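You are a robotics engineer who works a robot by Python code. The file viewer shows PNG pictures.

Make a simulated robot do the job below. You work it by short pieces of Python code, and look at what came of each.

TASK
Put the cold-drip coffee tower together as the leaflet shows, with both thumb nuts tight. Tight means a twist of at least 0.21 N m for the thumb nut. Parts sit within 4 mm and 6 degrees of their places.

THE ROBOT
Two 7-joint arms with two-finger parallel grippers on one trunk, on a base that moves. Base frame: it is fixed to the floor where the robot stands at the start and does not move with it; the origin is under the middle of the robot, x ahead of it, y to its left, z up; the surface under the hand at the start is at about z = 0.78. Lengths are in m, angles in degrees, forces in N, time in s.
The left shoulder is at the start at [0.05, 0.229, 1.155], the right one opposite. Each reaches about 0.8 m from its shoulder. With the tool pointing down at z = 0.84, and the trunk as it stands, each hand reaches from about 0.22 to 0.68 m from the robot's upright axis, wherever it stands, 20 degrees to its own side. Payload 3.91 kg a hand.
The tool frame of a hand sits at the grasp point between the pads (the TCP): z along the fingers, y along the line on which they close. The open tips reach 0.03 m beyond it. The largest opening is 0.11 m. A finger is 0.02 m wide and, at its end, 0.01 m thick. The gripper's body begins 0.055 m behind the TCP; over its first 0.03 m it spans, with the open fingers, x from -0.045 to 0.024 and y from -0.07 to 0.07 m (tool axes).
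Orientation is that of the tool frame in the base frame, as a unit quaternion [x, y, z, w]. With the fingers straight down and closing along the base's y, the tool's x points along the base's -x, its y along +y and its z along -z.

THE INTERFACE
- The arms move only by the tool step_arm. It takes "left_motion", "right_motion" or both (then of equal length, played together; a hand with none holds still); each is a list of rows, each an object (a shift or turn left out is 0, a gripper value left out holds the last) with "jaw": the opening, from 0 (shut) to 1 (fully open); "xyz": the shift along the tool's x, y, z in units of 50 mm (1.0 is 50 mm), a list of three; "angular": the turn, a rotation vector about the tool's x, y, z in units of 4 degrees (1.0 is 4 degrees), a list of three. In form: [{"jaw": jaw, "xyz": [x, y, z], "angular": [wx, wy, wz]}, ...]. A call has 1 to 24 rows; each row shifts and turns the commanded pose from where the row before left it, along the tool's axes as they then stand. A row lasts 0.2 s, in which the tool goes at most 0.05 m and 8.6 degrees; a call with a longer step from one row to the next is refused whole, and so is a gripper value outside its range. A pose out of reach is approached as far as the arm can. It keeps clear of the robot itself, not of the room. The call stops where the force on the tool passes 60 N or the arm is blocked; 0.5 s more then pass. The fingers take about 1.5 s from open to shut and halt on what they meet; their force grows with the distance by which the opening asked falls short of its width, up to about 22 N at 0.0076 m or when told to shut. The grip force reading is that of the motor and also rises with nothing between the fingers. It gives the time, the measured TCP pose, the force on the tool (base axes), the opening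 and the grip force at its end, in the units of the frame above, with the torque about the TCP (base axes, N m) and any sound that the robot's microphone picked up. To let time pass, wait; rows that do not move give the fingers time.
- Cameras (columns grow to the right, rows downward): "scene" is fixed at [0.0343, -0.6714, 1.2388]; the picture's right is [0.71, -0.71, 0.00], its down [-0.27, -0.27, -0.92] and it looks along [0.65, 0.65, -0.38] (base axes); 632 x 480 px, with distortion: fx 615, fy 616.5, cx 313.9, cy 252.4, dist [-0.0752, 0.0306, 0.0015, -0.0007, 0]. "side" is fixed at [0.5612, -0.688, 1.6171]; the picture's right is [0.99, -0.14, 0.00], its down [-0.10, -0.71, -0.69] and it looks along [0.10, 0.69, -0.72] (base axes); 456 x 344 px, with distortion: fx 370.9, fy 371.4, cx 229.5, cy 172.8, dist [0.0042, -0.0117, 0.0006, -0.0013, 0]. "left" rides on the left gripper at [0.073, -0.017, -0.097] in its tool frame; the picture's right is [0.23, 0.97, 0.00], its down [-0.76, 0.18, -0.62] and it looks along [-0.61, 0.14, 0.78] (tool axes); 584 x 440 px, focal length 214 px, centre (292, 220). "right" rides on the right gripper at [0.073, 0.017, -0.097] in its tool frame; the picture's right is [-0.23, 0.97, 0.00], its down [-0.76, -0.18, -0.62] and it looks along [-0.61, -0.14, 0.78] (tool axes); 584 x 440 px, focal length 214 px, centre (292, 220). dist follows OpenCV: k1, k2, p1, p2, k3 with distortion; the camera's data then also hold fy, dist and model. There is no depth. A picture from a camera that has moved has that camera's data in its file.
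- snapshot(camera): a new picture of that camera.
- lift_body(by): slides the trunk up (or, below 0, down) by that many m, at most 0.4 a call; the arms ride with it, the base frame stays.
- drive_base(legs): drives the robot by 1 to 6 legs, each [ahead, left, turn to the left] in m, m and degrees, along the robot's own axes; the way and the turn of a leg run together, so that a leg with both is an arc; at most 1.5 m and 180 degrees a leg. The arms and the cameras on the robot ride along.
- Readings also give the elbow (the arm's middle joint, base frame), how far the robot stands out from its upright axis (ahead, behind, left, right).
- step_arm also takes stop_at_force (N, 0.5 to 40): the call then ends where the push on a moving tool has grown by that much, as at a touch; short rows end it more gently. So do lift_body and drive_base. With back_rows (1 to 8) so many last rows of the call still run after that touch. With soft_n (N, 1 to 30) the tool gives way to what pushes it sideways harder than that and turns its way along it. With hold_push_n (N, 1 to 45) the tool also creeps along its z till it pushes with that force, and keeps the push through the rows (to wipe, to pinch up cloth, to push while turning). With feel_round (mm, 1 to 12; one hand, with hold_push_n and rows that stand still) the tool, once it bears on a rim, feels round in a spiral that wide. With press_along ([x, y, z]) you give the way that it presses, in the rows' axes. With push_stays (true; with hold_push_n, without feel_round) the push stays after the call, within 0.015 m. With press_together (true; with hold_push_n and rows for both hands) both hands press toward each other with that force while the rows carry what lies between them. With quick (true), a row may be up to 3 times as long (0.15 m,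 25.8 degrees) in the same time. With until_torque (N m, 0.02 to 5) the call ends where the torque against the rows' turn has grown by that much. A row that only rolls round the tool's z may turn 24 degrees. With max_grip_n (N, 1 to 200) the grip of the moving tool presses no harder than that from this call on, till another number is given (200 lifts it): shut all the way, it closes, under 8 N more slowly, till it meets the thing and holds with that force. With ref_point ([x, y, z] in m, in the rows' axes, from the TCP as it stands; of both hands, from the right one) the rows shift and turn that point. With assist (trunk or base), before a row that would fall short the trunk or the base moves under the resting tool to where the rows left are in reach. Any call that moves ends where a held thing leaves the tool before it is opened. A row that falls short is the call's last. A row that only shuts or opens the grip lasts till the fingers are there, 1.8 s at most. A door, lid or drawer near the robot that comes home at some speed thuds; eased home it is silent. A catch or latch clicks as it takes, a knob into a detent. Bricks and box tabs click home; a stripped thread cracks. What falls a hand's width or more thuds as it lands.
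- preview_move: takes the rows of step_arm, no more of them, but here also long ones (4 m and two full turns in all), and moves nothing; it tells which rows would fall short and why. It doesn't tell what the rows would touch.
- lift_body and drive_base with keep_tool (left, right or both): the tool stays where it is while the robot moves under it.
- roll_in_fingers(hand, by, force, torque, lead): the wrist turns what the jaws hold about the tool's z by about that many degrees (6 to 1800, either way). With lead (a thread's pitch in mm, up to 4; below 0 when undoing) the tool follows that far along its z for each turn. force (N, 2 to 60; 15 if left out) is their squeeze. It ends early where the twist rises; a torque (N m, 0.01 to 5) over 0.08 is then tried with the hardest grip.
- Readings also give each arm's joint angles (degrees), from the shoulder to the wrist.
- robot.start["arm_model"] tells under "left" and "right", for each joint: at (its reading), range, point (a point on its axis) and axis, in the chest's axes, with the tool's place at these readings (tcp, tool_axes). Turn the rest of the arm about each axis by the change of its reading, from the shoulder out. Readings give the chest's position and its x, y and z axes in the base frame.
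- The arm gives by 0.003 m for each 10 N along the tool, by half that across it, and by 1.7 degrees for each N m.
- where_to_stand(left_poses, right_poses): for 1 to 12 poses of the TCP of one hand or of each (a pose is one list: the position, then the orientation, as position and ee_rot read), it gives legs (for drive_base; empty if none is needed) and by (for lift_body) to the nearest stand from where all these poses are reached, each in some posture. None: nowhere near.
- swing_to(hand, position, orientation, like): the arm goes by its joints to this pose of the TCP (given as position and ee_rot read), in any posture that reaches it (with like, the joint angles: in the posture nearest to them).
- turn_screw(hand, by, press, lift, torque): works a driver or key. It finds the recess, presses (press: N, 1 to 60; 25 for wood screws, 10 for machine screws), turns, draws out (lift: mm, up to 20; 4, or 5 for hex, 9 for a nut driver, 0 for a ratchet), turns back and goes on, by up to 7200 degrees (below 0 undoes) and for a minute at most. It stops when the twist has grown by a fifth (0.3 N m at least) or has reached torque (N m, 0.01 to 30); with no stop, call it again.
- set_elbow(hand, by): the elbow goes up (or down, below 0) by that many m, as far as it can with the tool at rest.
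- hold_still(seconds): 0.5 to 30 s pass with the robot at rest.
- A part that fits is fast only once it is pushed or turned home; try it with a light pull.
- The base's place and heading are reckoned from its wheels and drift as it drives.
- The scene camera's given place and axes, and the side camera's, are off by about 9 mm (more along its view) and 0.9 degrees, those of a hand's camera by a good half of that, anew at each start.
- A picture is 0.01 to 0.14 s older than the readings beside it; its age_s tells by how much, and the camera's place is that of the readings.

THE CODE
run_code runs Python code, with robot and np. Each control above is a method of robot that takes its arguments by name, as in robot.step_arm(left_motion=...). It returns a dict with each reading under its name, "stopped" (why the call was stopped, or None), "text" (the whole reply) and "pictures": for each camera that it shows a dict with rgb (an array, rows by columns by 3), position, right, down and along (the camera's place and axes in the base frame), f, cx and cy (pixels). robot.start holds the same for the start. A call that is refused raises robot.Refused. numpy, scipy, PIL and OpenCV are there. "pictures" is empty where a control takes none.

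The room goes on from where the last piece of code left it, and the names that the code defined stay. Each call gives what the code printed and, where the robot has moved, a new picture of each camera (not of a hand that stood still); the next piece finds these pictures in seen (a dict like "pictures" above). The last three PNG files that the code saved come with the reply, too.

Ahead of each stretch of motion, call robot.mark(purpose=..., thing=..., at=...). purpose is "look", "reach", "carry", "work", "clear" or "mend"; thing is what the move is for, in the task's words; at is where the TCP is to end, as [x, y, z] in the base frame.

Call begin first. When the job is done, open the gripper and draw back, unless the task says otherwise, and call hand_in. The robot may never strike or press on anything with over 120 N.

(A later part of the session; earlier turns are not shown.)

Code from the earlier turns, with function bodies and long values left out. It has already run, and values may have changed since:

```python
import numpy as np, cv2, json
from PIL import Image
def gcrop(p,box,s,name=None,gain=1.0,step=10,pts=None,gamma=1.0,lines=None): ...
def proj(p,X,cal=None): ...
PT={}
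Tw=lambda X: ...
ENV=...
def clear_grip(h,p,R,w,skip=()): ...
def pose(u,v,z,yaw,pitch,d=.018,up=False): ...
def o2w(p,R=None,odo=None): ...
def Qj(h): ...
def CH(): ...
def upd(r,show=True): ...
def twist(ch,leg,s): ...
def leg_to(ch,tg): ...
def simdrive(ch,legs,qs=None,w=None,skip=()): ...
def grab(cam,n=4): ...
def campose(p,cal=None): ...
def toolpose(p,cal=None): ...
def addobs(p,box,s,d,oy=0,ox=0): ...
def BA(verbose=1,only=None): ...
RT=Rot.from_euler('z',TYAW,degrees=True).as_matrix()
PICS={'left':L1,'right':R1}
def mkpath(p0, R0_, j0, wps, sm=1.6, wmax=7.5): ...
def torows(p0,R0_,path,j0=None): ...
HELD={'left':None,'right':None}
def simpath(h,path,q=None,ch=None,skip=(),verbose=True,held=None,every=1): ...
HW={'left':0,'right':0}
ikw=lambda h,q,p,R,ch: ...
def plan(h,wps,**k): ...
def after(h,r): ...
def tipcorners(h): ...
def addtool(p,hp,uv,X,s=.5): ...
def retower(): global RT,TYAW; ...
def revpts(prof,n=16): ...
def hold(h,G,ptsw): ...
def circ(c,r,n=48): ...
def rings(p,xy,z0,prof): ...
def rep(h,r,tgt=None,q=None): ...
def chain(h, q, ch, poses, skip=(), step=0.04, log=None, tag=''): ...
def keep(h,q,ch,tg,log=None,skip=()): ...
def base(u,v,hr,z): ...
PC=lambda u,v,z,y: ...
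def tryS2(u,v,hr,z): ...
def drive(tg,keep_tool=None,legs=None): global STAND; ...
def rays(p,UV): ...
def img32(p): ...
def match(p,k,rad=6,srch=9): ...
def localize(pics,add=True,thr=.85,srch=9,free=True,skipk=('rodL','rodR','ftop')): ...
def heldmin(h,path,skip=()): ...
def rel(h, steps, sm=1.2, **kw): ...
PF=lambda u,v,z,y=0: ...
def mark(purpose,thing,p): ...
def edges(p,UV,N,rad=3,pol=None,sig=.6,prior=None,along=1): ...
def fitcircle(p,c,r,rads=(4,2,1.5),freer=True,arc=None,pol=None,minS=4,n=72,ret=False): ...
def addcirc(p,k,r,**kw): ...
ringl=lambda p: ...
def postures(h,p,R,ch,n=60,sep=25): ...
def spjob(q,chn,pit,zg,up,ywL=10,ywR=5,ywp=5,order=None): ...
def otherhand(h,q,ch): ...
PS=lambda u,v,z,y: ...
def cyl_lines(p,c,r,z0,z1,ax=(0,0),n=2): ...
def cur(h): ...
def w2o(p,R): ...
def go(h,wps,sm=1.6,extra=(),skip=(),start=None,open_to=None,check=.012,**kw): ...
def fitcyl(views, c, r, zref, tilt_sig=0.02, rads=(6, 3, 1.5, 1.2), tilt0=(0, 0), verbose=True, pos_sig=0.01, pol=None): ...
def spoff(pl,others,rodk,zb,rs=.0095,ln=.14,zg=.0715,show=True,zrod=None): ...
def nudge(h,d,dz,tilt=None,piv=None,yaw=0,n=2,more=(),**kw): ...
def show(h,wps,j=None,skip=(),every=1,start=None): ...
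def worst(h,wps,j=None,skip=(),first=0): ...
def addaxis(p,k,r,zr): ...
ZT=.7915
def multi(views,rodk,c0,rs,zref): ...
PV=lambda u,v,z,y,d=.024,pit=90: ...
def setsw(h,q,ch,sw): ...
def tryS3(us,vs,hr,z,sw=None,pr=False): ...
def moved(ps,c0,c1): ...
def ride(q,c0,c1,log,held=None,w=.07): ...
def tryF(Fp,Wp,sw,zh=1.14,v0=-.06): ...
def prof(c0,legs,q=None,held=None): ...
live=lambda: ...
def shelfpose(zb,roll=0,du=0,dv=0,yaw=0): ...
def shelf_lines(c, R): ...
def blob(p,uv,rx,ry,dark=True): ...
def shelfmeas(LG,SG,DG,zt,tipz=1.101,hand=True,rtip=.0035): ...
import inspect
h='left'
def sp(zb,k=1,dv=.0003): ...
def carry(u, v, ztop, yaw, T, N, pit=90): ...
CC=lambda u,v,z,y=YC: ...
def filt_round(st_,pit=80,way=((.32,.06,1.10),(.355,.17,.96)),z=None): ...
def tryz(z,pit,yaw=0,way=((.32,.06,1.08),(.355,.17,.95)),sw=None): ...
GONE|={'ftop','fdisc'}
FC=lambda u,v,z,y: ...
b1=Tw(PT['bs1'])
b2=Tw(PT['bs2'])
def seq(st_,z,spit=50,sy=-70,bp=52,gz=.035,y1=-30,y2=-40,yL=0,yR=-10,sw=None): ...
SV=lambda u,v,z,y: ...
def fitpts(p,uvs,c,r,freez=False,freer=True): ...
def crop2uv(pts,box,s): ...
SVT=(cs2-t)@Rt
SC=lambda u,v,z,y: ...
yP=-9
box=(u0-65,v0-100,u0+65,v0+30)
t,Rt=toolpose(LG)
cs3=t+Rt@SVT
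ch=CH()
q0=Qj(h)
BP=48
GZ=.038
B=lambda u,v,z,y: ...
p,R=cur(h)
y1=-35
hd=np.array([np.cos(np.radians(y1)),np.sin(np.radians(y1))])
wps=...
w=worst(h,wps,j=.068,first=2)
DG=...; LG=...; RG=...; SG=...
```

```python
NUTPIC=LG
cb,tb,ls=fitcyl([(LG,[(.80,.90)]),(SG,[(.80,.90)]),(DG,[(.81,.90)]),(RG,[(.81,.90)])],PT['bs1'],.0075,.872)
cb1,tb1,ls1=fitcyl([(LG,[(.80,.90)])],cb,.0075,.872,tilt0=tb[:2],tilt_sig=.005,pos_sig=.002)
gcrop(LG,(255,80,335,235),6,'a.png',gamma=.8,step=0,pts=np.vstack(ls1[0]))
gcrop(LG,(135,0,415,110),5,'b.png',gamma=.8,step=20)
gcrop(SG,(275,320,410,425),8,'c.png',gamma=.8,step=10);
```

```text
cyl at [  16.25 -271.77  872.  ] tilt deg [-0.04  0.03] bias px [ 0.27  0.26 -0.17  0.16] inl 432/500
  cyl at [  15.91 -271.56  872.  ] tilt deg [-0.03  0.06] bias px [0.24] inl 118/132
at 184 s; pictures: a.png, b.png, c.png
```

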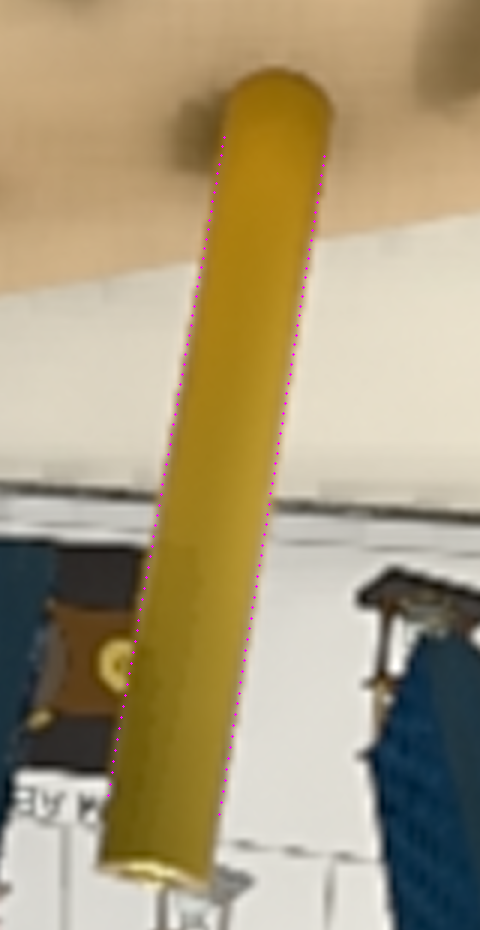

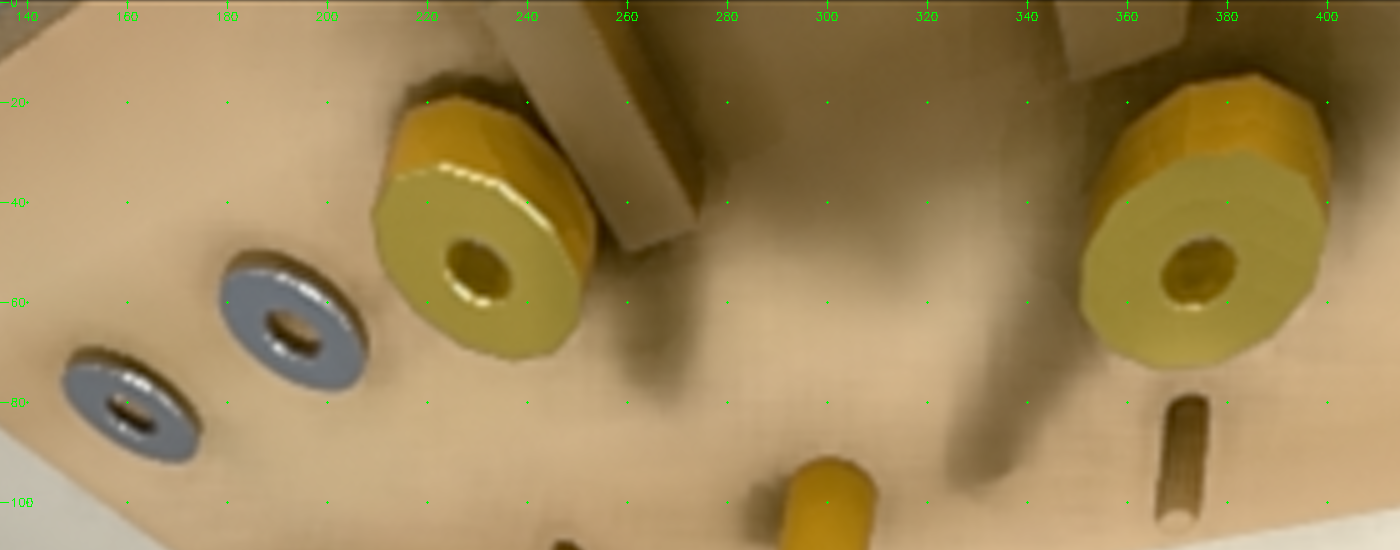

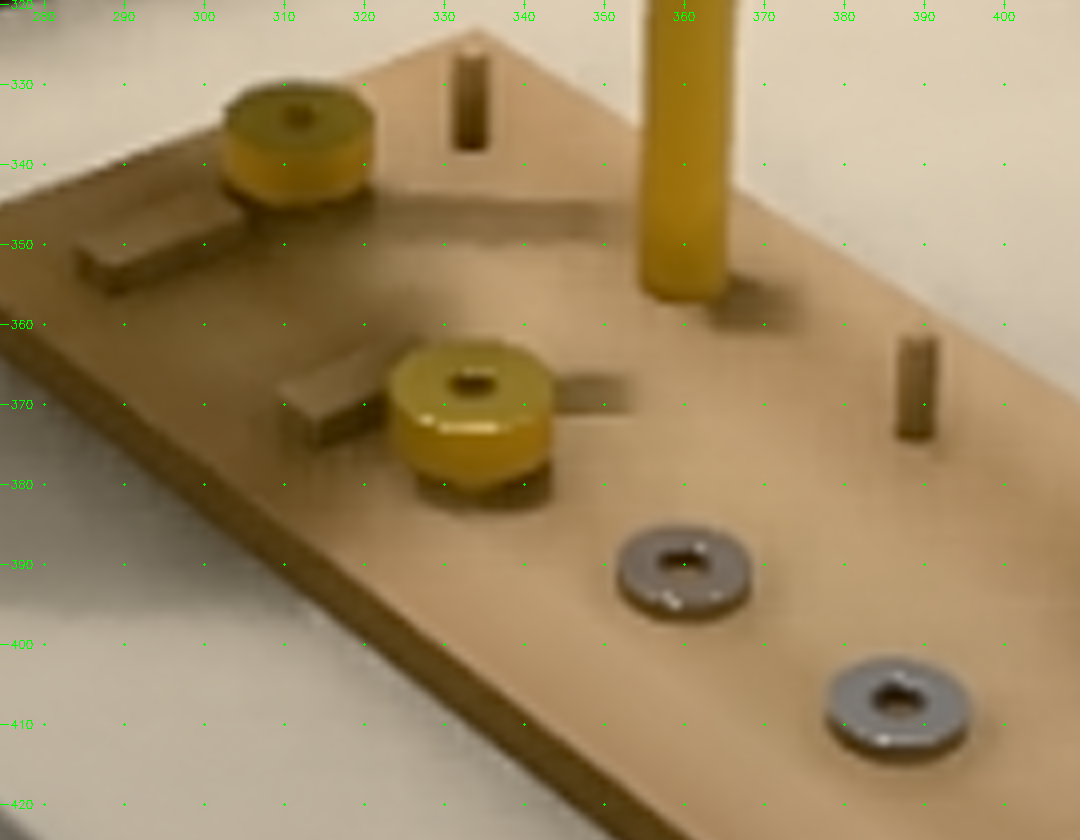

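```python
t,Rt=toolpose(LG); p,R=cur(h); print('pic-cur',np.round((t-p)@RT*1000,2))
g=Tw(cb1+(p-t)); GB=B(g[0],g[1],.91,y1)
wps=[(*GB,.032,.016)]
w=worst(h,wps,skip=('bs1',))
r=go(h,wps,extra=[{'jaw':0.0}],skip=('bs1',),max_grip_n=200,sm=1.3)
LG=grab('left',4); PICS[h]=LG; SG=grab('scene',4); DG=grab('side',4); RG=grab('right',4)
cb2,tb2,ls=fitcyl([(LG,[(.797,.845)]),(SG,[(.797,.85),(.893,.906)]),(DG,[(.80,.85)])],cb,.0075,.872)
t,Rt=toolpose(LG); print('tool',np.round((cb2-t)@Rt*1000,1))
gcrop(SG,(320,255,400,365),7,'a.png',gamma=.8,step=0,pts=np.vstack(ls[1]));
```

```text
pic-cur [ 1.77 -0.6   0.  ]
5 rows {'arm': (0.061, 'chamb2', 5), 'body': (0.07, 'shelfA', 1), 'fing': (0.058, 'nut2', 5), 'joint': (26.811, 'j4', 1), 'ik': (-0.0, '', 5), 'other': (0.136, '', 4)} end q [  72   37 -103  109   27  -50   70]
stopped: None | t 186.3 | at [ 0.0058 -0.2646  0.884 ] miss [0.4 0.2 0.1] deg [ 0.17 -0.01  0.45]
 q [  71.4   36.8 -102.4  108.8   26.7  -51.    69.3] sim [  72.   37. -103.  109.   27.  -50.   70.] sw 2 clear 0.061 chamb2 chest z 1.2056
 F [0.  0.5 0.3] T [-0.01  0.01  0.02] w 0.0153 gf 22.2 {'stops so far': 2}
  cyl at [  15.95 -271.97  872.  ] tilt deg [-0.35 -0.05] bias px [ 0.42  0.26 -0.38] inl 171/205
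tool [-0.9 -0.5 17.3]
at 186 s; pictures: scene, left, side, a.png
```

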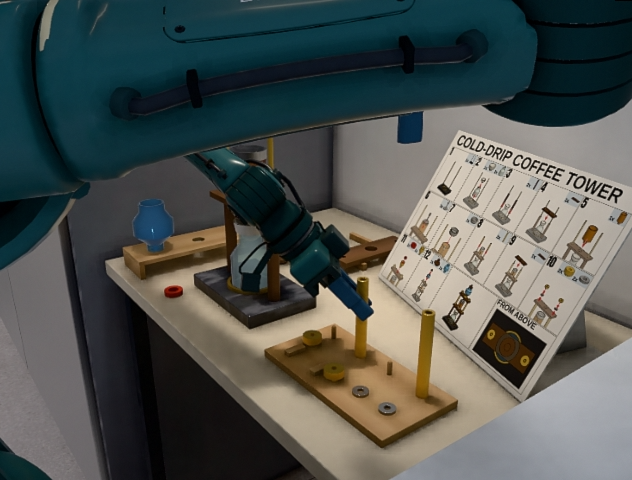

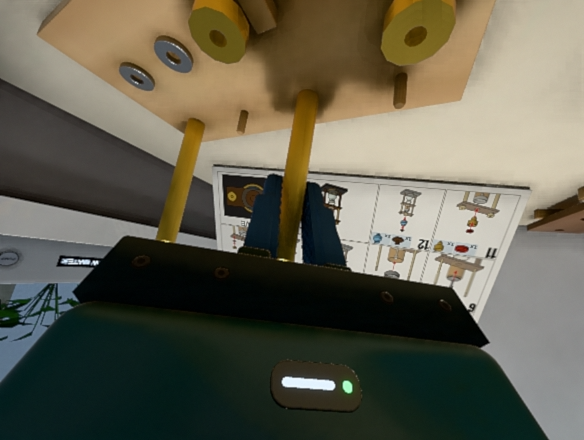

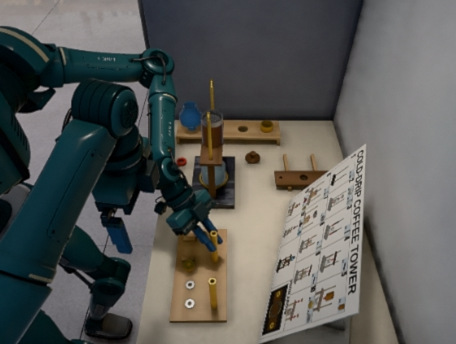

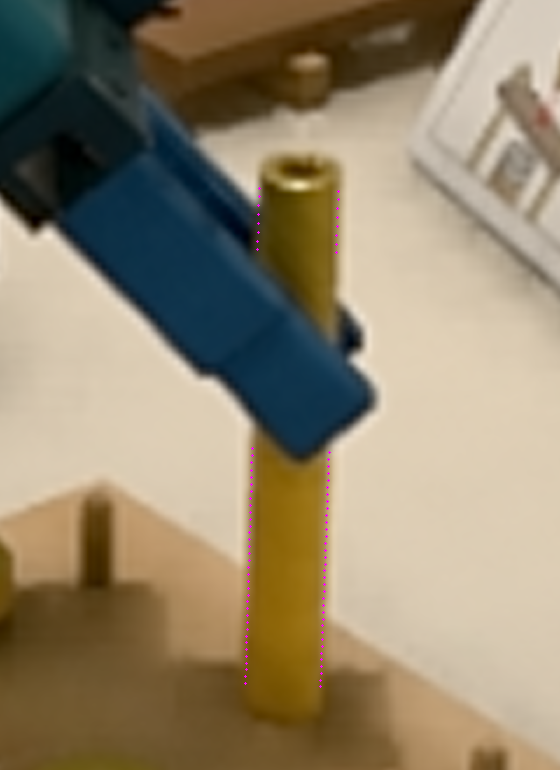

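```python
def holdspacer(cb2,tb2,pic):
    t,Rt=toolpose(pic); ax=np.r_[tb2[:2],1.]; ax/=np.linalg.norm(ax); bot=cb2+ax*(ZT-cb2[2])
    T=(bot-t)@Rt; N=Rt.T@ax
    HELD[h]=(revpts([(.008,0),(.008,.118)])+bot-t)@Rt; return T,N
BST,BSN=holdspacer(cb2,tb2*.5,LG); ENV.pop('bs1',None); GONE.add('bs1'); print(BST,BSN)
BC=lambda u,v,z,y: carry(u,v,z,y,BST,BSN,BP)
p,R=cur(h); yL=-5
wps=[(p+[0,0,.032],R,None,.016),(*BC(.045,-.235,.96,-32),None,.045),(*BC(.05,-.15,1.08,-25),None,.045),(*BC(.03,-.03,1.13,-14),None,.045),(*BC(.003,.06,1.124,-6),None,.035),(*BC(0,.0702,1.106,yL),None,.015)]
w=worst(h,wps,first=3)
if w['arm']>.02 and w['body']>.02 and w['joint']>10:
    mark('carry','brass spacer',BC(0,.0702,.954,yL)[0])
    r=go(h,wps)
    LG=grab('left',4); PICS[h]=LG; SG=grab('scene',4); DG=grab('side',6); RG=grab('right',4)
    t,Rt=toolpose(LG); bot=t+Rt@BST; print('bottom',Tw(bot))
    ims=[]
    for q,hw in((LG,60),(DG,25),(RG,40)):
        c=proj(q,bot); print(q['cam'],c); x0,y0=int(c[0]-hw*.6),int(c[1]-hw*1.2); ims.append(gcrop(q,(x0,y0,x0+int(hw*1.2),y0+int(hw*2.4)),360/hw,None,gamma=.7,step=0))
    Image.fromarray(np.hstack([i[:860] for i in ims])).save('a.png')
```

```text
[ 0.0528 -0.0005  0.0773] [-0.6664  0.     -0.7456]
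17 rows {'arm': (0.041, 'partition', 13), 'body': (0.053, 'rodR', 7), 'joint': (22.35, 'j4', 17), 'ik': (-0.0, '', 17), 'other': (0.097, '', 5), 'fing': (0.068, 'rodL', 17), 'held': (0.006, 'rodL', 17)} end q [113  89 -85 122  81 -79  35]
stopped: None | t 190.1 | at [-0.0127  0.0723  1.1982] miss [-0.7  0.5 -0.6] deg [-0.21 -0.08 -0.16]
 q [108.8  89.9 -81.5 122.   81.2 -78.3  34.6] sim [113.  89. -85. 122.  81. -79.  35.] sw -15 clear 0.067 partition chest z 1.2092
 F [ 0.6  0.9 -0.4] T [ 0.03  0.01 -0.06] w 0.0153 gf 21.5 {'stops so far': 2}
bottom [-0.0007  0.0702  1.1052]
left [307.9057  95.767 ]
side [210.6413  77.7343]
right [1081.2079   52.8043]
at 190 s; pictures: scene, left, side, a.png
```

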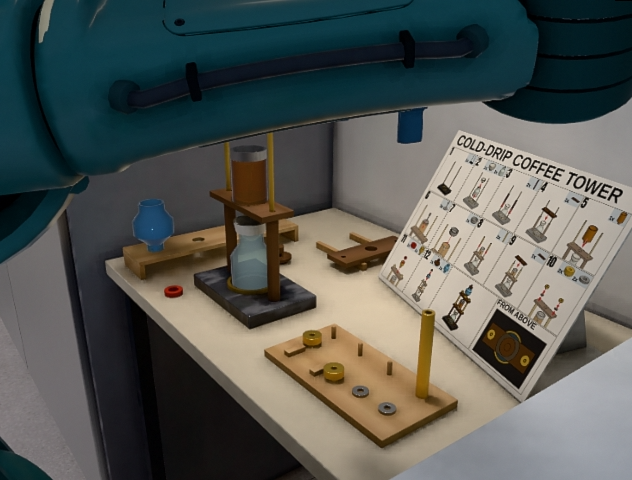

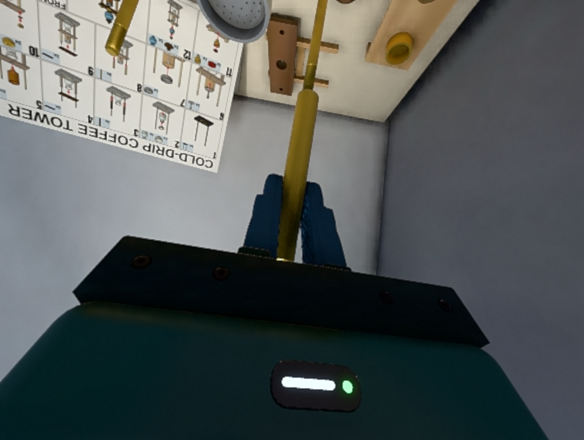

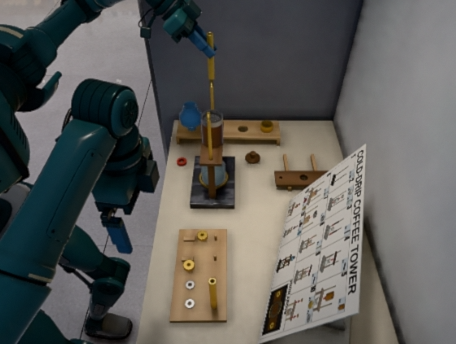

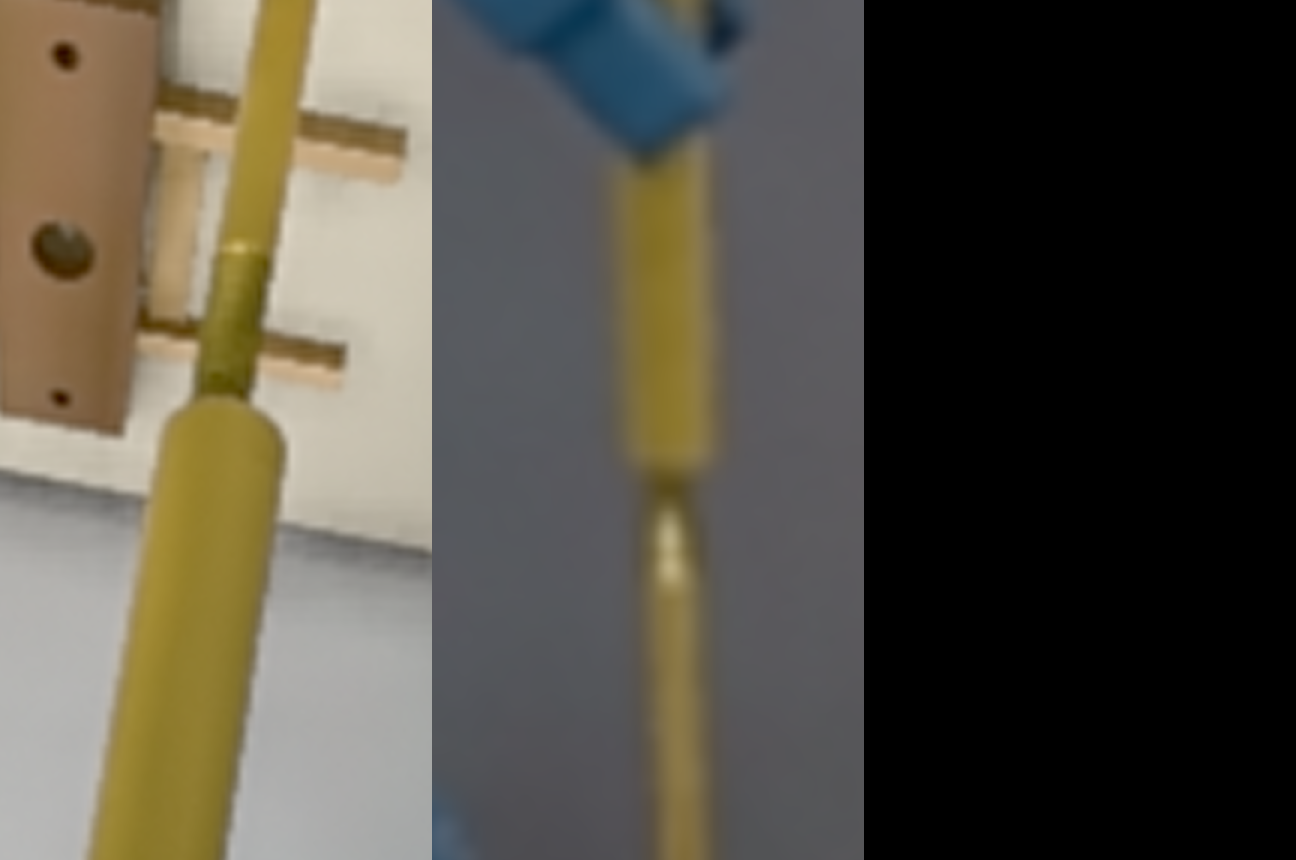

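```python
views=[(LG,[(1.0,1.075)],[(1.11,1.16)]),(DG,[(1.03,1.075)],[(1.112,1.16),(1.205,1.218)])]
d,ts,cr=multi(views,'rodL',bot,.008,1.103); print(np.degrees(ts[:2]), 'cur',Tw(cur(h)[0]))
print('tool-model needs',np.round((cr-bot)@RT*1000,2)[:2])
```

```text
cyl at [  -0.07   69.03 1103.  ] tilt deg [-0.01  0.02] bias px [-0.21 -0.04] inl 126/133
  cyl at [   0.52   70.36 1103.  ] tilt deg [0.05 0.21] bias px [-0.17 -0.11] inl 138/144
joint move mm [-0.59 -1.33]
    left normal [ 0.02 -1.  ] needs 1.32 joint gives 1.32
    side normal [1.   0.07] needs -0.69 joint gives -0.69
[0.0523 0.2096] cur [-0.0123  0.0719  1.1986]
tool-model needs [ 0.63 -1.21]
at 190 s; pictures: none, as the robot has not moved
```

```python
r=nudge(h,[-.0003,-.001],-.002,tilt=ts[:2],piv=bot,n=1,more=[(-.034,.005)],stop_at_force=4)
LG=grab('left',3); PICS[h]=LG; DG=grab('side',4); t,Rt=toolpose(LG); bot=t+Rt@BST; print('bottom',Tw(bot))
```

```text
stopped: None | t 192.4 | at [-0.0131  0.0708  1.1614] miss [-0.5  0.2 -1.2] deg [-0.3   0.14 -0.11]
 q [104.5  92.5 -84.3 124.9  77.4 -72.4  36.1] sim [105.  92. -85. 125.  77. -73.  36.] sw -11 clear 0.078 partition chest z 1.2092
 F [ 0.8 -0.9  0.1] T [-0.03  0.01  0.  ] w 0.0153 gf 21.7 {'stops so far': 2}
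bottom [-0.0011  0.0685  1.0694]
at 192 s; pictures: scene, left, side
```

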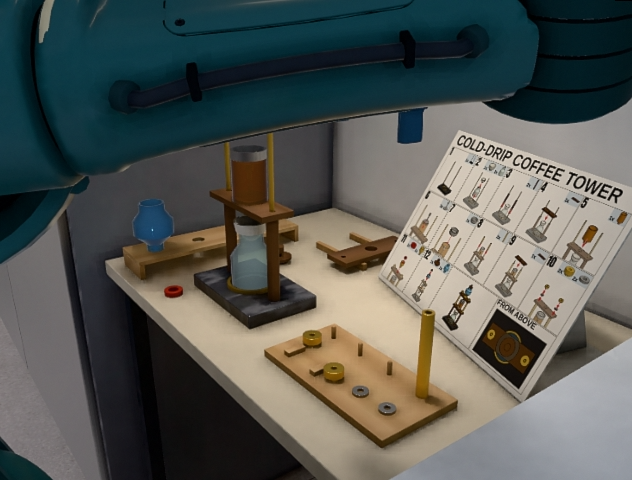

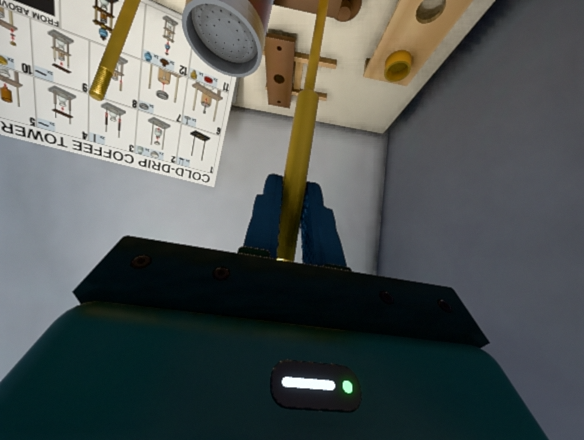

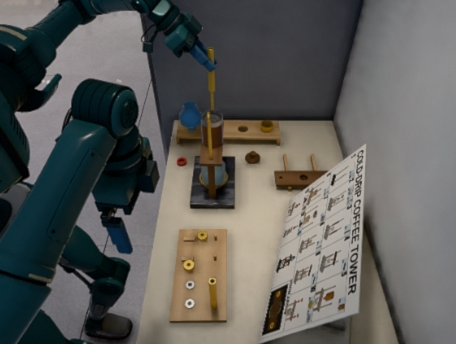

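```python
print(clear_grip(h,*BC(0,.0702,.953,yL),.026))
r=nudge(h,[.0005,.0003],-.02,n=2,more=[(-.102,.01)],stop_at_force=5)
LG=grab('left',3); PICS[h]=LG; DG=grab('side',4); SG=grab('scene',3); t,Rt=toolpose(LG); bot=t+Rt@BST; print('bottom',Tw(bot))
gcrop(SG,(200,125,300,225),8,'b.png',gamma=.6,step=10);
```

```text
[(0.0211, 'rodL'), (0.0083, 'rodL')]
stopped: stopped in row 14 (left hand): the force on the tool changed by as much as was asked; the commanded pose now lies on the row's line, as far along as the tool got | t 197.9 | at [-0.013   0.071   1.0454] miss [-0.6  0.   5.2] deg [-0.1  -0.12 -0.09]
 q [ 90.8  95.5 -94.6 127.9  59.9 -53.7  44.1] sim [ 93.  95. -98. 128.  58. -53.  45.] sw 2 clear 0.058 rodL chest z 1.2047
 F [-2.3 -2.7 -0.3] T [ 0.04 -0.07 -0.02] w 0.0153 gf 22.0 {'stops so far': 2, 'stopped in row 14 (left hand)': "the force on the tool changed by as much as was asked; the commanded pose now lies on the row's line, as far along as the tool got"}
bottom [-0.0005  0.07    0.9522]
at 198 s; pictures: scene, left, side, b.png
```

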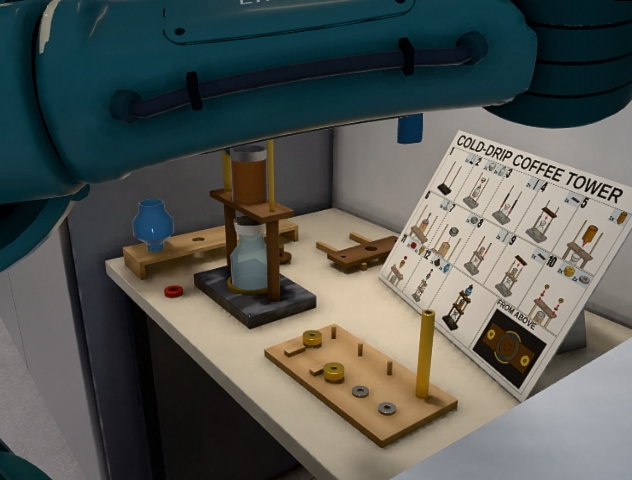

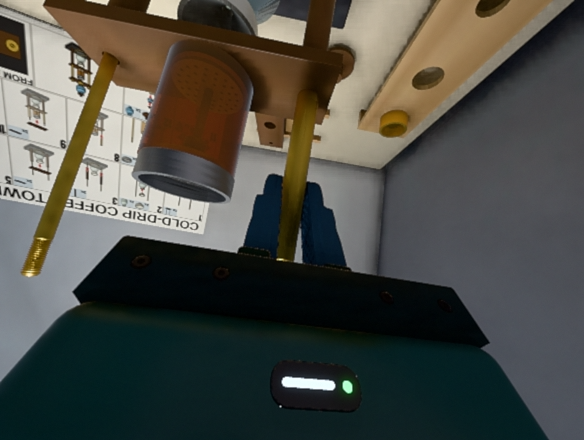

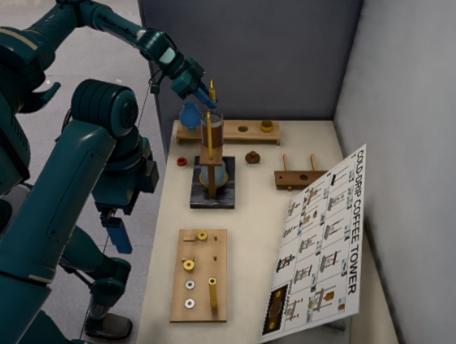

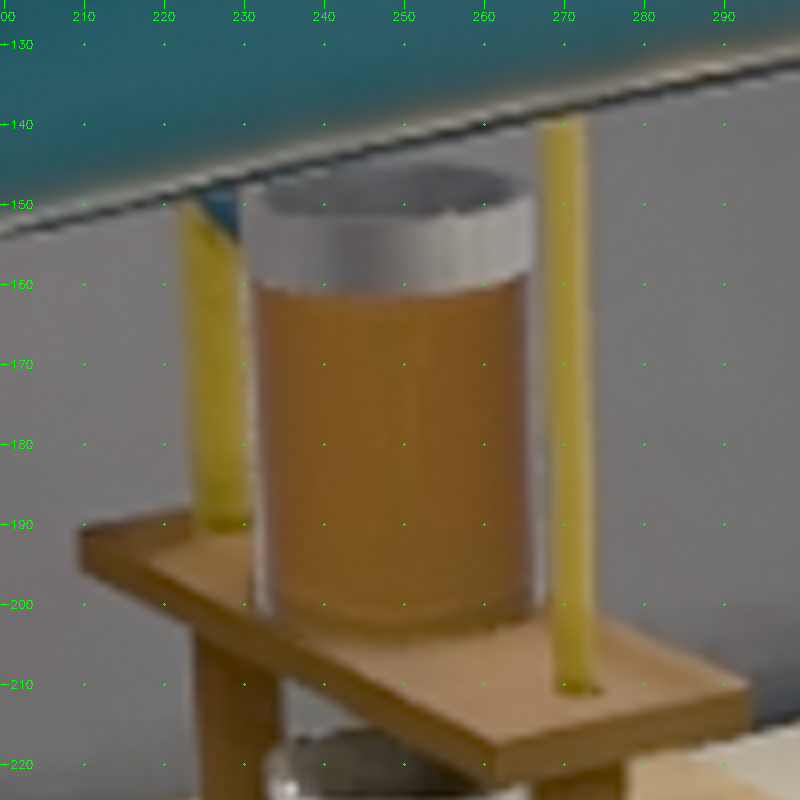

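```python
ENV['bsL']=('c',0,.0702,.008,.953,1.0715)
p,R=cur(h); y2=-52; hd=np.array([np.cos(np.radians(y2)),np.sin(np.radians(y2))])
wps=[(p+RT@np.array([-.004,0,.04]),R,None,.025),(*B(-.005,.065,1.175,-8),None,.04),(*B(.025,-.13,1.175,-30),.04,.045),(*B(.03,-.28,1.04,-50),.04,.045),(*B(b2[0]-.035*hd[0],b2[1]-.035*hd[1],.935,y2),.04,.03)]
w=worst(h,wps,j=.026,first=4)
if w['fing']>.012 and w['body']>.015 and w['other']>.035 and w['joint']>9:
    mark('reach','brass spacer',B(b2[0],b2[1],.91,y2)[0])
    r=go(h,wps,open_to=.026)
    LG=grab('left',4); PICS[h]=LG; SG=grab('scene',4); DG=grab('side',4); RG=grab('right',4)
    cb,tb,ls=fitcyl([(LG,[(.80,.90)]),(SG,[(.80,.88)]),(DG,[(.81,.90)])],PT['bs2'],.008,.872)
    cb1,tb1,ls1=fitcyl([(LG,[(.80,.90)])],cb,.008,.872,tilt0=tb[:2],tilt_sig=.005,pos_sig=.002)
    gcrop(LG,(255,80,335,235),5,'a.png',gamma=.8,step=0,pts=np.vstack(ls1[0]))
```

```text
19 rows {'arm': (0.042, 'partition', 7), 'body': (0.027, 'rodL', 1), 'joint': (15.389, 'j4', 2), 'ik': (-0.0, '', 19), 'other': (0.078, '', 18), 'fing': (0.017, 'bs2', 18)} end q [ 71  27 -96 103  40 -47  48]
stopped: None | t 202.6 | at [-0.0071 -0.3541  0.9087] miss [ 1.4  0.3 -0.2] deg [ 0.03 -0.2   0.45]
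 q [ 71.1  26.9 -96.1 102.7  39.4 -47.3  48.3] sim [ 71.  27. -96. 103.  40. -47.  48.] sw -4 clear 0.058 chamb2 chest z 1.2042
 F [-0.1 -0.9 -0.6] T [0.01 0.03 0.01] w 0.0404 gf 0.1 {'stops so far': 2}
  cyl at [  18.2  -391.58  872.  ] tilt deg [ 0.11 -0.01] bias px [-0.28 -0.11 -0.73] inl 275/332
  cyl at [  17.8  -391.19  872.  ] tilt deg [ 0.09 -0.01] bias px [-0.31] inl 129/132
at 203 s; pictures: scene, left, side, a.png
```

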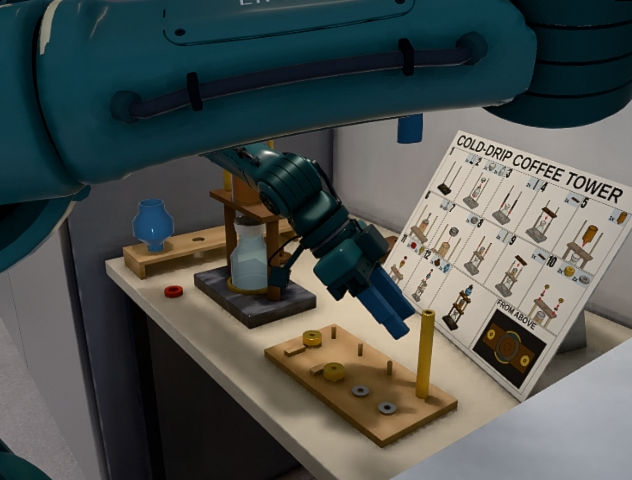

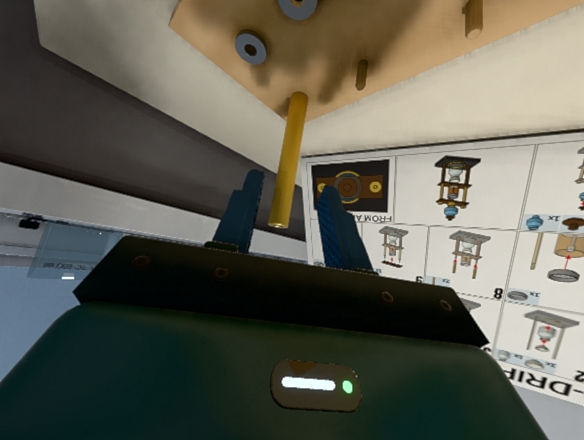

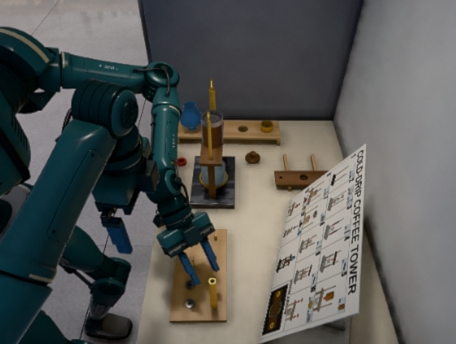

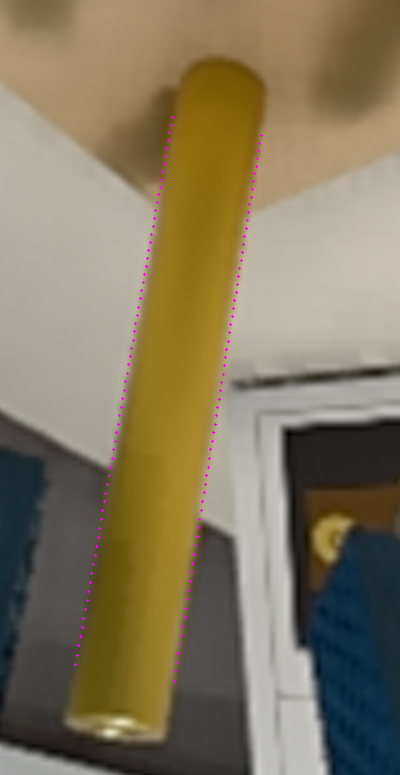

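```python
LEAF2=LG
t,Rt=toolpose(LG); p,R=cur(h); print('pic-cur',np.round((t-p)@RT*1000,2))
g=Tw(cb1+(p-t)); GB=B(g[0],g[1],.91,y2)
wps=[(*GB,.032,.016)]
w=worst(h,wps,skip=('bs2',))
r=go(h,wps,extra=[{'jaw':0.0}],skip=('bs2',),sm=1.3)
LG=grab('left',4); PICS[h]=LG; SG=grab('scene',4); DG=grab('side',4)
cb2,tb2,ls=fitcyl([(LG,[(.797,.845)]),(SG,[(.797,.845)]),(DG,[(.80,.85)])],cb,.0078,.872)
t,Rt=toolpose(LG); print('tool',np.round((cb2-t)@Rt*1000,1))
BST,BSN=holdspacer(cb2,tb2*.5,LG); ENV.pop('bs2',None); GONE.add('bs2'); print(BST,BSN)
p,R=cur(h); yR=-14
wps=[(p+[0,0,.032],R,None,.016),(*BC(.04,-.33,.90,-52),None,.045),(*BC(.045,-.22,1.05,-38),None,.045),(*BC(.012,-.095,1.126,-18),None,.04),(*BC(0,-.0702,1.12,yR),None,.02),(*BC(0,-.0702,1.106,yR),None,.015)]
w=worst(h,wps,first=3)
if abs(HW[h]-.0153)<.001 and w['arm']>.02 and w['body']>.02 and w['joint']>10 and w['other']>.035:
    mark('carry','brass spacer',BC(0,-.0702,.954,yR)[0])
    r=go(h,wps)
    LG=grab('left',4); PICS[h]=LG; DG=grab('side',6); RG=grab('right',4)
    t,Rt=toolpose(LG); bot=t+Rt@BST; print('bottom',Tw(bot))
    ims=[]
    for q,hw in((LG,60),(DG,25)):
        c=proj(q,bot); print(q['cam'],c); x0,y0=int(c[0]-hw*.6),int(c[1]-hw*1.2); ims.append(gcrop(q,(x0,y0,x0+int(hw*1.2),y0+int(hw*2.4)),360/hw,None,gamma=.7,step=0))
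    Image.fromarray(np.hstack([i[:860] for i in ims])).save('a.png')
    views=[(LG,[(1.0,1.075)],[(1.11,1.16)]),(DG,[(1.0,1.075)],[(1.112,1.16),(1.205,1.218)])]
    d,ts,cr=multi(views,'rodR',bot,.0078,1.103); print(np.degrees(ts[:2]),'tool-model needs',np.round((cr-bot)@RT*1000,2)[:2])
```

```text
pic-cur [ 0.98  0.24 -0.29]
5 rows {'arm': (0.05, 'chamb2', 5), 'body': (0.088, 'nut2', 5), 'fing': (0.064, 'tray', 5), 'joint': (42.123, 'j4', 1), 'ik': (-0.0, '', 5), 'other': (0.077, '', 1)} end q [ 69  20 -97  93  40 -44  46]
stopped: None | t 204.5 | at [ 0.0118 -0.383   0.8832] miss [ 1.6  0.  -0.7] deg [0.16 0.13 0.12]
 q [ 69.2  20.3 -96.5  92.2  40.5 -43.8  45.5] sim [ 69.  20. -97.  93.  40. -44.  46.] sw -5 clear 0.050 chamb2 chest z 1.2042
 F [ 1.1 -0.7 -0.7] T [-0.02  0.01  0.03] w 0.0154 gf 21.7 {'stops so far': 2}
  cyl at [  17.74 -391.37  872.  ] tilt deg [-0.58  0.1 ] bias px [-0.18 -0.1   1.88] inl 141/181
tool [-0.2 -0.8 14.6]
[ 0.0533 -0.0005  0.0748] [-0.6643 -0.0041 -0.7474]
16 rows {'arm': (0.044, 'rodR', 4), 'body': (0.09, 'rodR', 10), 'joint': (17.491, 'j4', 16), 'ik': (-0.0, '', 16), 'other': (0.06, '', 3), 'fing': (0.067, 'rodR', 16), 'held': (0.006, 'rodR', 16)} end q [107  70 -80 127  79 -81  50]
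stopped: None | t 208.2 | at [-0.0093 -0.0659  1.1965] miss [ 0.   1.1 -0.8] deg [-0.22  0.18 -0.2 ]
 q [107.   70.8 -80.  126.5  79.  -80.   50.1] sim [107.  70. -80. 127.  79. -81.  50.] sw -8 clear 0.049 partition chest z 1.2045
 F [-0.4 -0.2 -2.1] T [ 0.01  0.02 -0.02] w 0.0154 gf 22.2 {'stops so far': 2}
bottom [-0.0001 -0.0694  1.1052]
left [308.2605  95.5178]
side [207.7086 110.8938]
  cyl at [   0.85  -70.79 1103.  ] tilt deg [0.02 0.01] bias px [-0.3   0.04] inl 171/173
  cyl at [   2.04  -69.58 1103.  ] tilt deg [0.43 0.27] bias px [0.05 0.09] inl 113/125
joint move mm [-1.19 -1.21]
    left normal [-0.14 -0.99] needs 1.37 joint gives 1.36
    side normal [1.   0.09] needs -1.29 joint gives -1.29
[0.4254 0.2717] tool-model needs [ 0.93 -1.34]
at 208 s; pictures: scene, left, side, a.png
```

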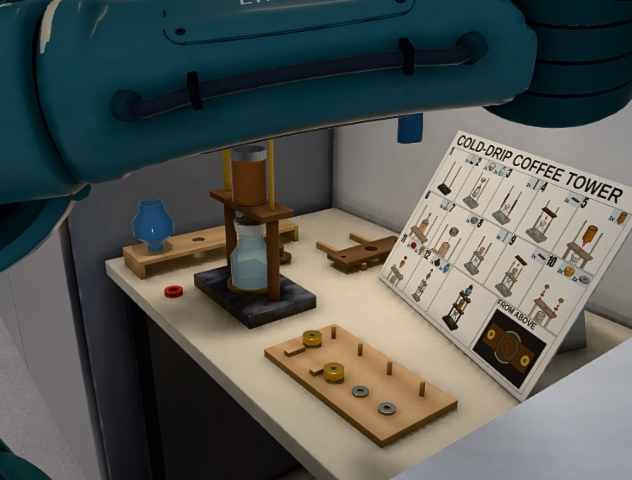

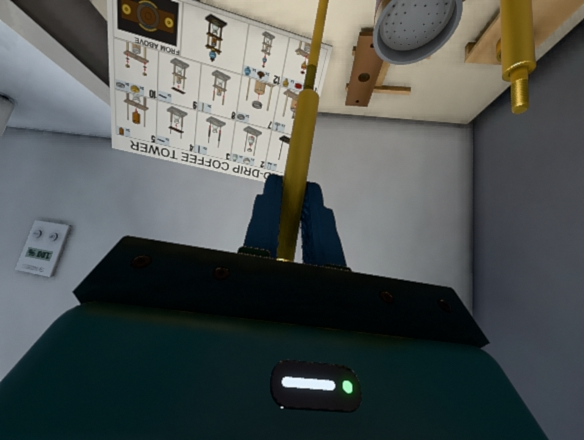

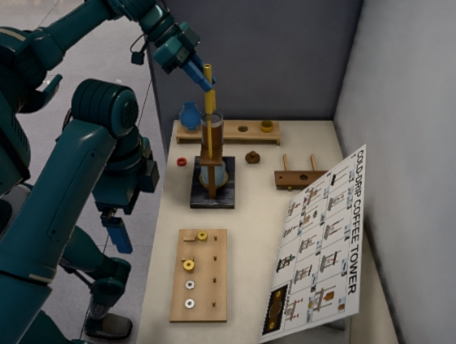

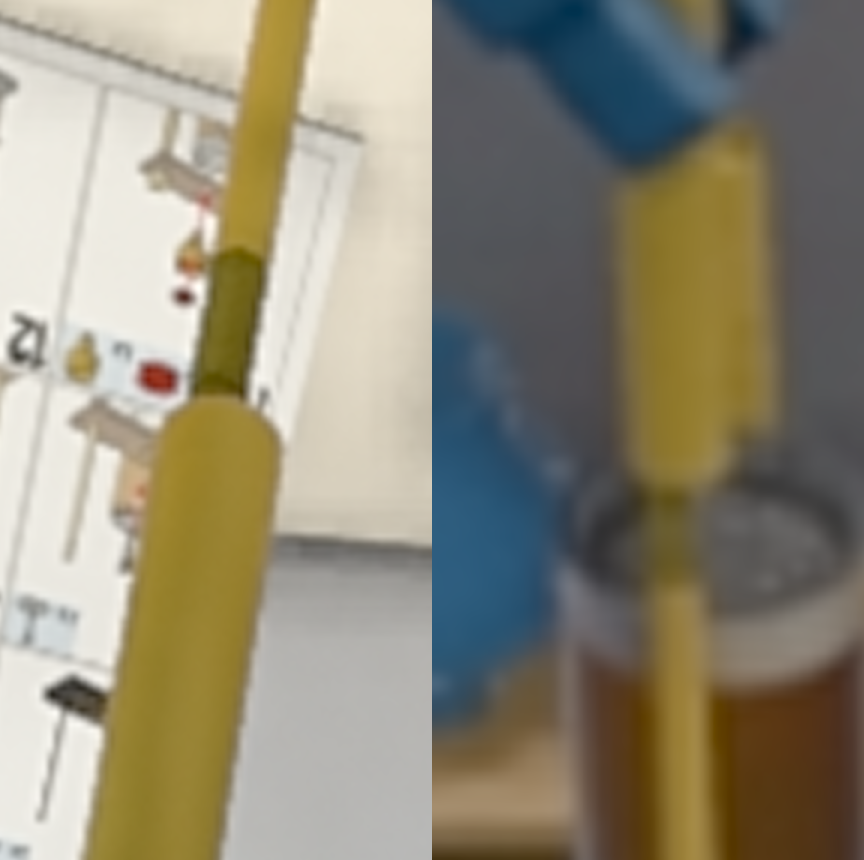

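```python
r=nudge(h,[-.0005,-.0009],-.002,tilt=np.radians([.25,.25]),piv=bot,n=1,more=[(-.034,.005)],stop_at_force=4)
LG=grab('left',3); PICS[h]=LG; DG=grab('side',4); t,Rt=toolpose(LG); bot=t+Rt@BST; print('bottom',Tw(bot))
if r['stopped'] is None:
    r=nudge(h,[0,0],-.02,n=2,more=[(-.102,.01)],stop_at_force=5)
    LG=grab('left',3); PICS[h]=LG; DG=grab('side',4); SG=grab('scene',3); t,Rt=toolpose(LG); bot=t+Rt@BST; print('bottom',Tw(bot))
    gcrop(SG,(200,125,300,225),8,'b.png',gamma=.6,step=10);
```

```text
stopped: stopped in row 4 (left hand): the force on the tool changed by as much as was asked; the commanded pose now lies on the row's line, as far along as the tool got | t 209.4 | at [-0.0097 -0.0676  1.1939] miss [ 0.6  0.3 32.9] deg [-0.08  0.06 -0.16]
 q [106.6  70.7 -79.9 126.9  78.2 -80.1  50.5] sim [103.  72. -83. 130.  73. -76.  53.] sw -8 clear 0.049 partition chest z 1.2044
 F [-0.1 -0.1 -0.3] T [ 0.01 -0.02  0.01] w 0.0154 gf 22.4 {'stops so far': 2, 'stopped in row 4 (left hand)': "the force on the tool changed by as much as was asked; the commanded pose now lies on the row's line, as far along as the tool got"}
bottom [ 0.0002 -0.0705  1.1027]
at 209 s; pictures: scene, side
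```

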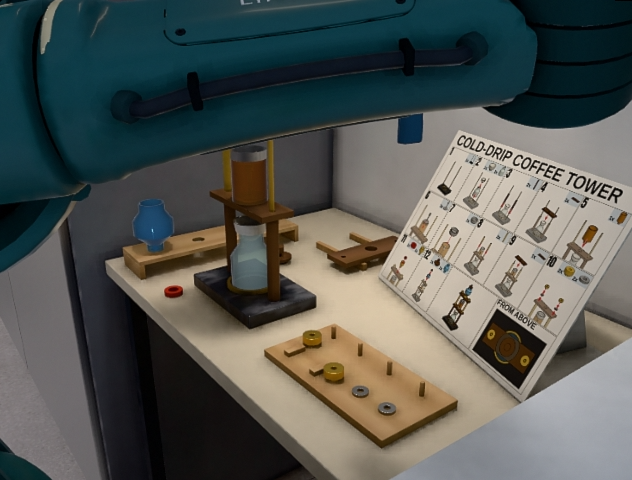

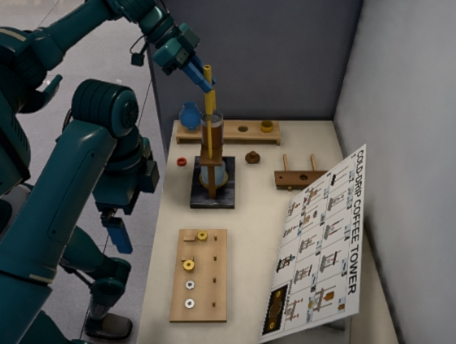

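```python
LG=grab('left',6); DG=grab('side',12); RG=grab('right',4); print(proj(RG,PT['rodR']))
views=[(LG,[(1.0,1.075)],[(1.11,1.16)]),(DG,[(1.0,1.075)],[(1.106,1.118),(1.205,1.218)])]
d,ts,cr=multi(views,'rodR',bot,.0078,1.103); print(np.degrees(ts[:2]),'tool-model needs',np.round((cr-bot)@RT*1000,2)[:2])
gcrop(DG,(195,55,225,150),9,'a.png',gamma=.8,step=5,pts=np.vstack([proj(DG,L) for L in cyl_lines(DG,bot,.0078,1.103,1.22,n=12)]+[proj(DG,L) for L in cyl_lines(DG,PT['rodR'],.004,1.0,1.08,n=8)]))
gcrop(LG,(285,45,335,115),12,'b.png',gamma=.7,step=0,lines=[proj(LG,circ(bot,.0078)),proj(LG,circ(np.r_[cr[:2],1.08],.004))])
I=DG['f32']; Y=(I[...,0]+I[...,1])/2-I[...,2]
for row in list(range(68,72,2))+list(range(96,132,2)): print(row,np.round(Y[row,201:218]).astype(int))
```

```text
[753.1423 133.3581]
  cyl at [   0.88  -71.21 1103.  ] tilt deg [0.03 0.02] bias px [-0.28  0.04] inl 171/175
  cyl at [   2.45  -70.62 1103.  ] tilt deg [ 0.12 -0.12] bias px [0.04 0.03] inl 90/98
joint move mm [-1.57 -0.59]
    left normal [-0.13 -0.99] needs 0.80 joint gives 0.79
    side normal [1.   0.09] needs -1.62 joint gives -1.62
[ 0.1177 -0.1219] tool-model needs [ 0.71 -0.67]
68 [-17  -5  21  49  66  71  72  73  68  49  23   4  -2  -3  -3  -3  -3]
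70 [-15  -4  18  42  60  69  73  74  68  49  24   5  -2  -3  -3  -3  -3]
96 [-4 -3  3 20 43 62 72 76 78 78 77 77 73 56 30  9  0]
98 [-4 -3  3 18 42 62 73 77 79 79 78 77 74 59 33 11  1]
100 [-4 -3  3 17 40 61 73 78 80 80 79 79 75 60 35 13  2]
102 [-4 -2  2 16 38 60 72 78 80 81 80 79 75 61 36 14  2]
104 [-3 -3  1 14 35 58 72 78 81 81 79 78 75 62 39 16  3]
106 [-3 -2  0 11 32 55 71 78 81 81 79 78 75 64 41 17  3]
108 [-4 -3  0  9 29 53 70 77 80 81 78 72 66 55 35 15  2]
110 [-8 -4 -2  7 26 51 69 78 80 79 70 53 35 22 13  4 -1]
112 [-13  -8  -4   4  21  45  65  75  77  73  61  40  19   6   1  -1  -2]
114 [-16  -8  -4   0  11  29  48  58  54  43  30  17   8   3   1   1   1]
116 [-14  -6  -2   0   6  20  38  46  38  21   9   3   2   1   1   1   2]
118 [-13  -5  -1   1   5  18  35  46  39  23   9   3   2   3   3   3   3]
120 [-12  -5  -3  -1   5  19  39  54  51  34  16   7   4   4   4   5   5]
122 [-8 -4 -3 -3  2 17 43 64 65 47 25 13  9  9  9  9 10]
124 [ 2  4  2  0  3 17 42 66 70 56 36 23 19 18 17 16 15]
126 [14 13 16 17 19 30 50 70 75 62 43 31 25 23 22 21 21]
128 [16 16 22 29 34 44 59 75 80 71 54 42 36 35 33 32 31]
130 [20 17 22 29 36 45 60 75 82 75 59 45 41 39 38 36 34]
at 209 s; pictures: a.png, b.png
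```

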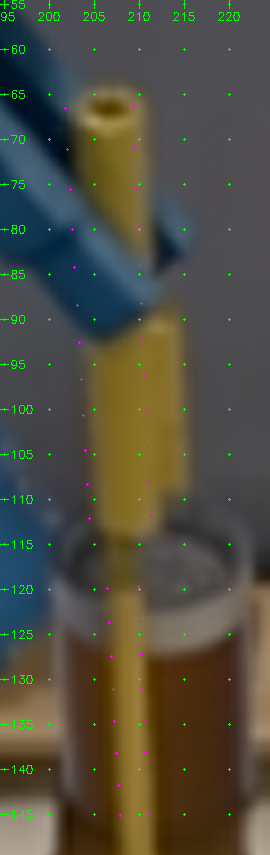

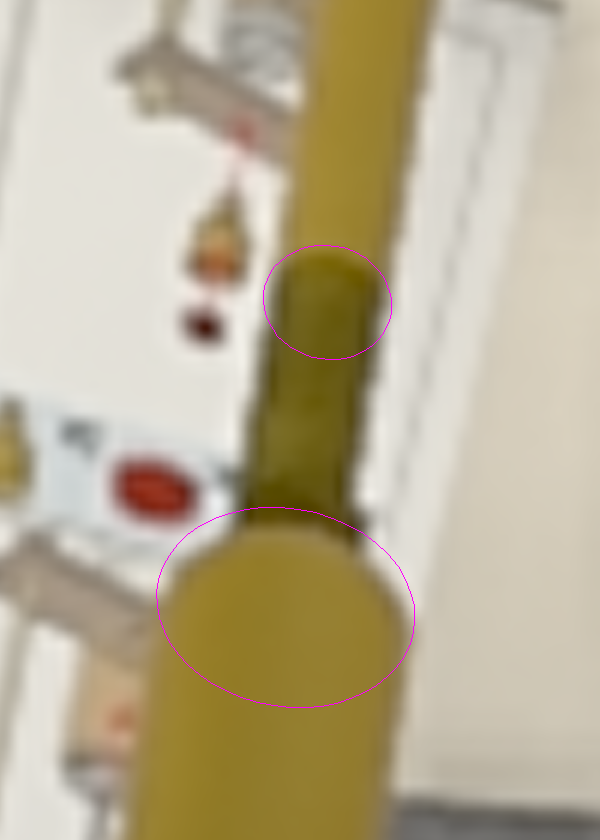

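```python
mark('mend','brass spacer',BC(-.0016,-.0708,.954,yR)[0])
r=rel(h,[(-.0017,-.0005,.0005,.002),(0,0,-.034,.005)],sm=1.0,stop_at_force=4)
LG=grab('left',3); PICS[h]=LG; DG=grab('side',4); t,Rt=toolpose(LG); bot=t+Rt@BST; print('bottom',Tw(bot))
if r['stopped'] is None:
    mark('carry','brass spacer',cur(h)[0]-[0,0,bot[2]-.953])
    r=nudge(h,[0,0],-.02,n=2,more=[(-.102,.01)],stop_at_force=5)
    LG=grab('left',3); PICS[h]=LG; DG=grab('side',4); SG=grab('scene',3); t,Rt=toolpose(LG); bot=t+Rt@BST; print('bottom',Tw(bot))
    gcrop(SG,(200,125,300,225),8,'b.png',gamma=.6,step=10);
```

```text
stopped: None | t 211.6 | at [-0.0108 -0.0681  1.1603] miss [ 0.5 -0.1 -0. ] deg [0.08 0.04 0.05]
 q [102.3  72.5 -81.8 129.9  73.3 -76.5  52.5] sim [103.  73. -82. 130.  73. -76.  53.] sw -6 clear 0.046 partition chest z 1.2045
 F [-0.1 -0.  -1.6] T [ 0.   -0.01 -0.02] w 0.0154 gf 21.3 {'stops so far': 2}
bottom [-0.0007 -0.0712  1.069 ]
stopped: stopped in row 14 (left hand): the force on the tool changed by as much as was asked; the commanded pose now lies on the row's line, as far along as the tool got | t 217.2 | at [-0.0119 -0.0677  1.0452] miss [-0.7  0.4  6.8] deg [-0.03 -0.04 -0.05]
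 q [ 85.9  74.9 -89.5 133.6  51.5 -64.   60.4] sim [ 87.  75. -93. 133.  50. -63.  61.] sw 0 clear 0.043 partition chest z 1.2044
 F [-0.5  0.3  0.6] T [ 0.02 -0.01 -0.03] w 0.0154 gf 22.1 {'stops so far': 2, 'stopped in row 14 (left hand)': "the force on the tool changed by as much as was asked; the commanded pose now lies on the row's line, as far along as the tool got"}
bottom [-0.0018 -0.0708  0.9537]
at 217 s; pictures: scene, left, side, b.png
```

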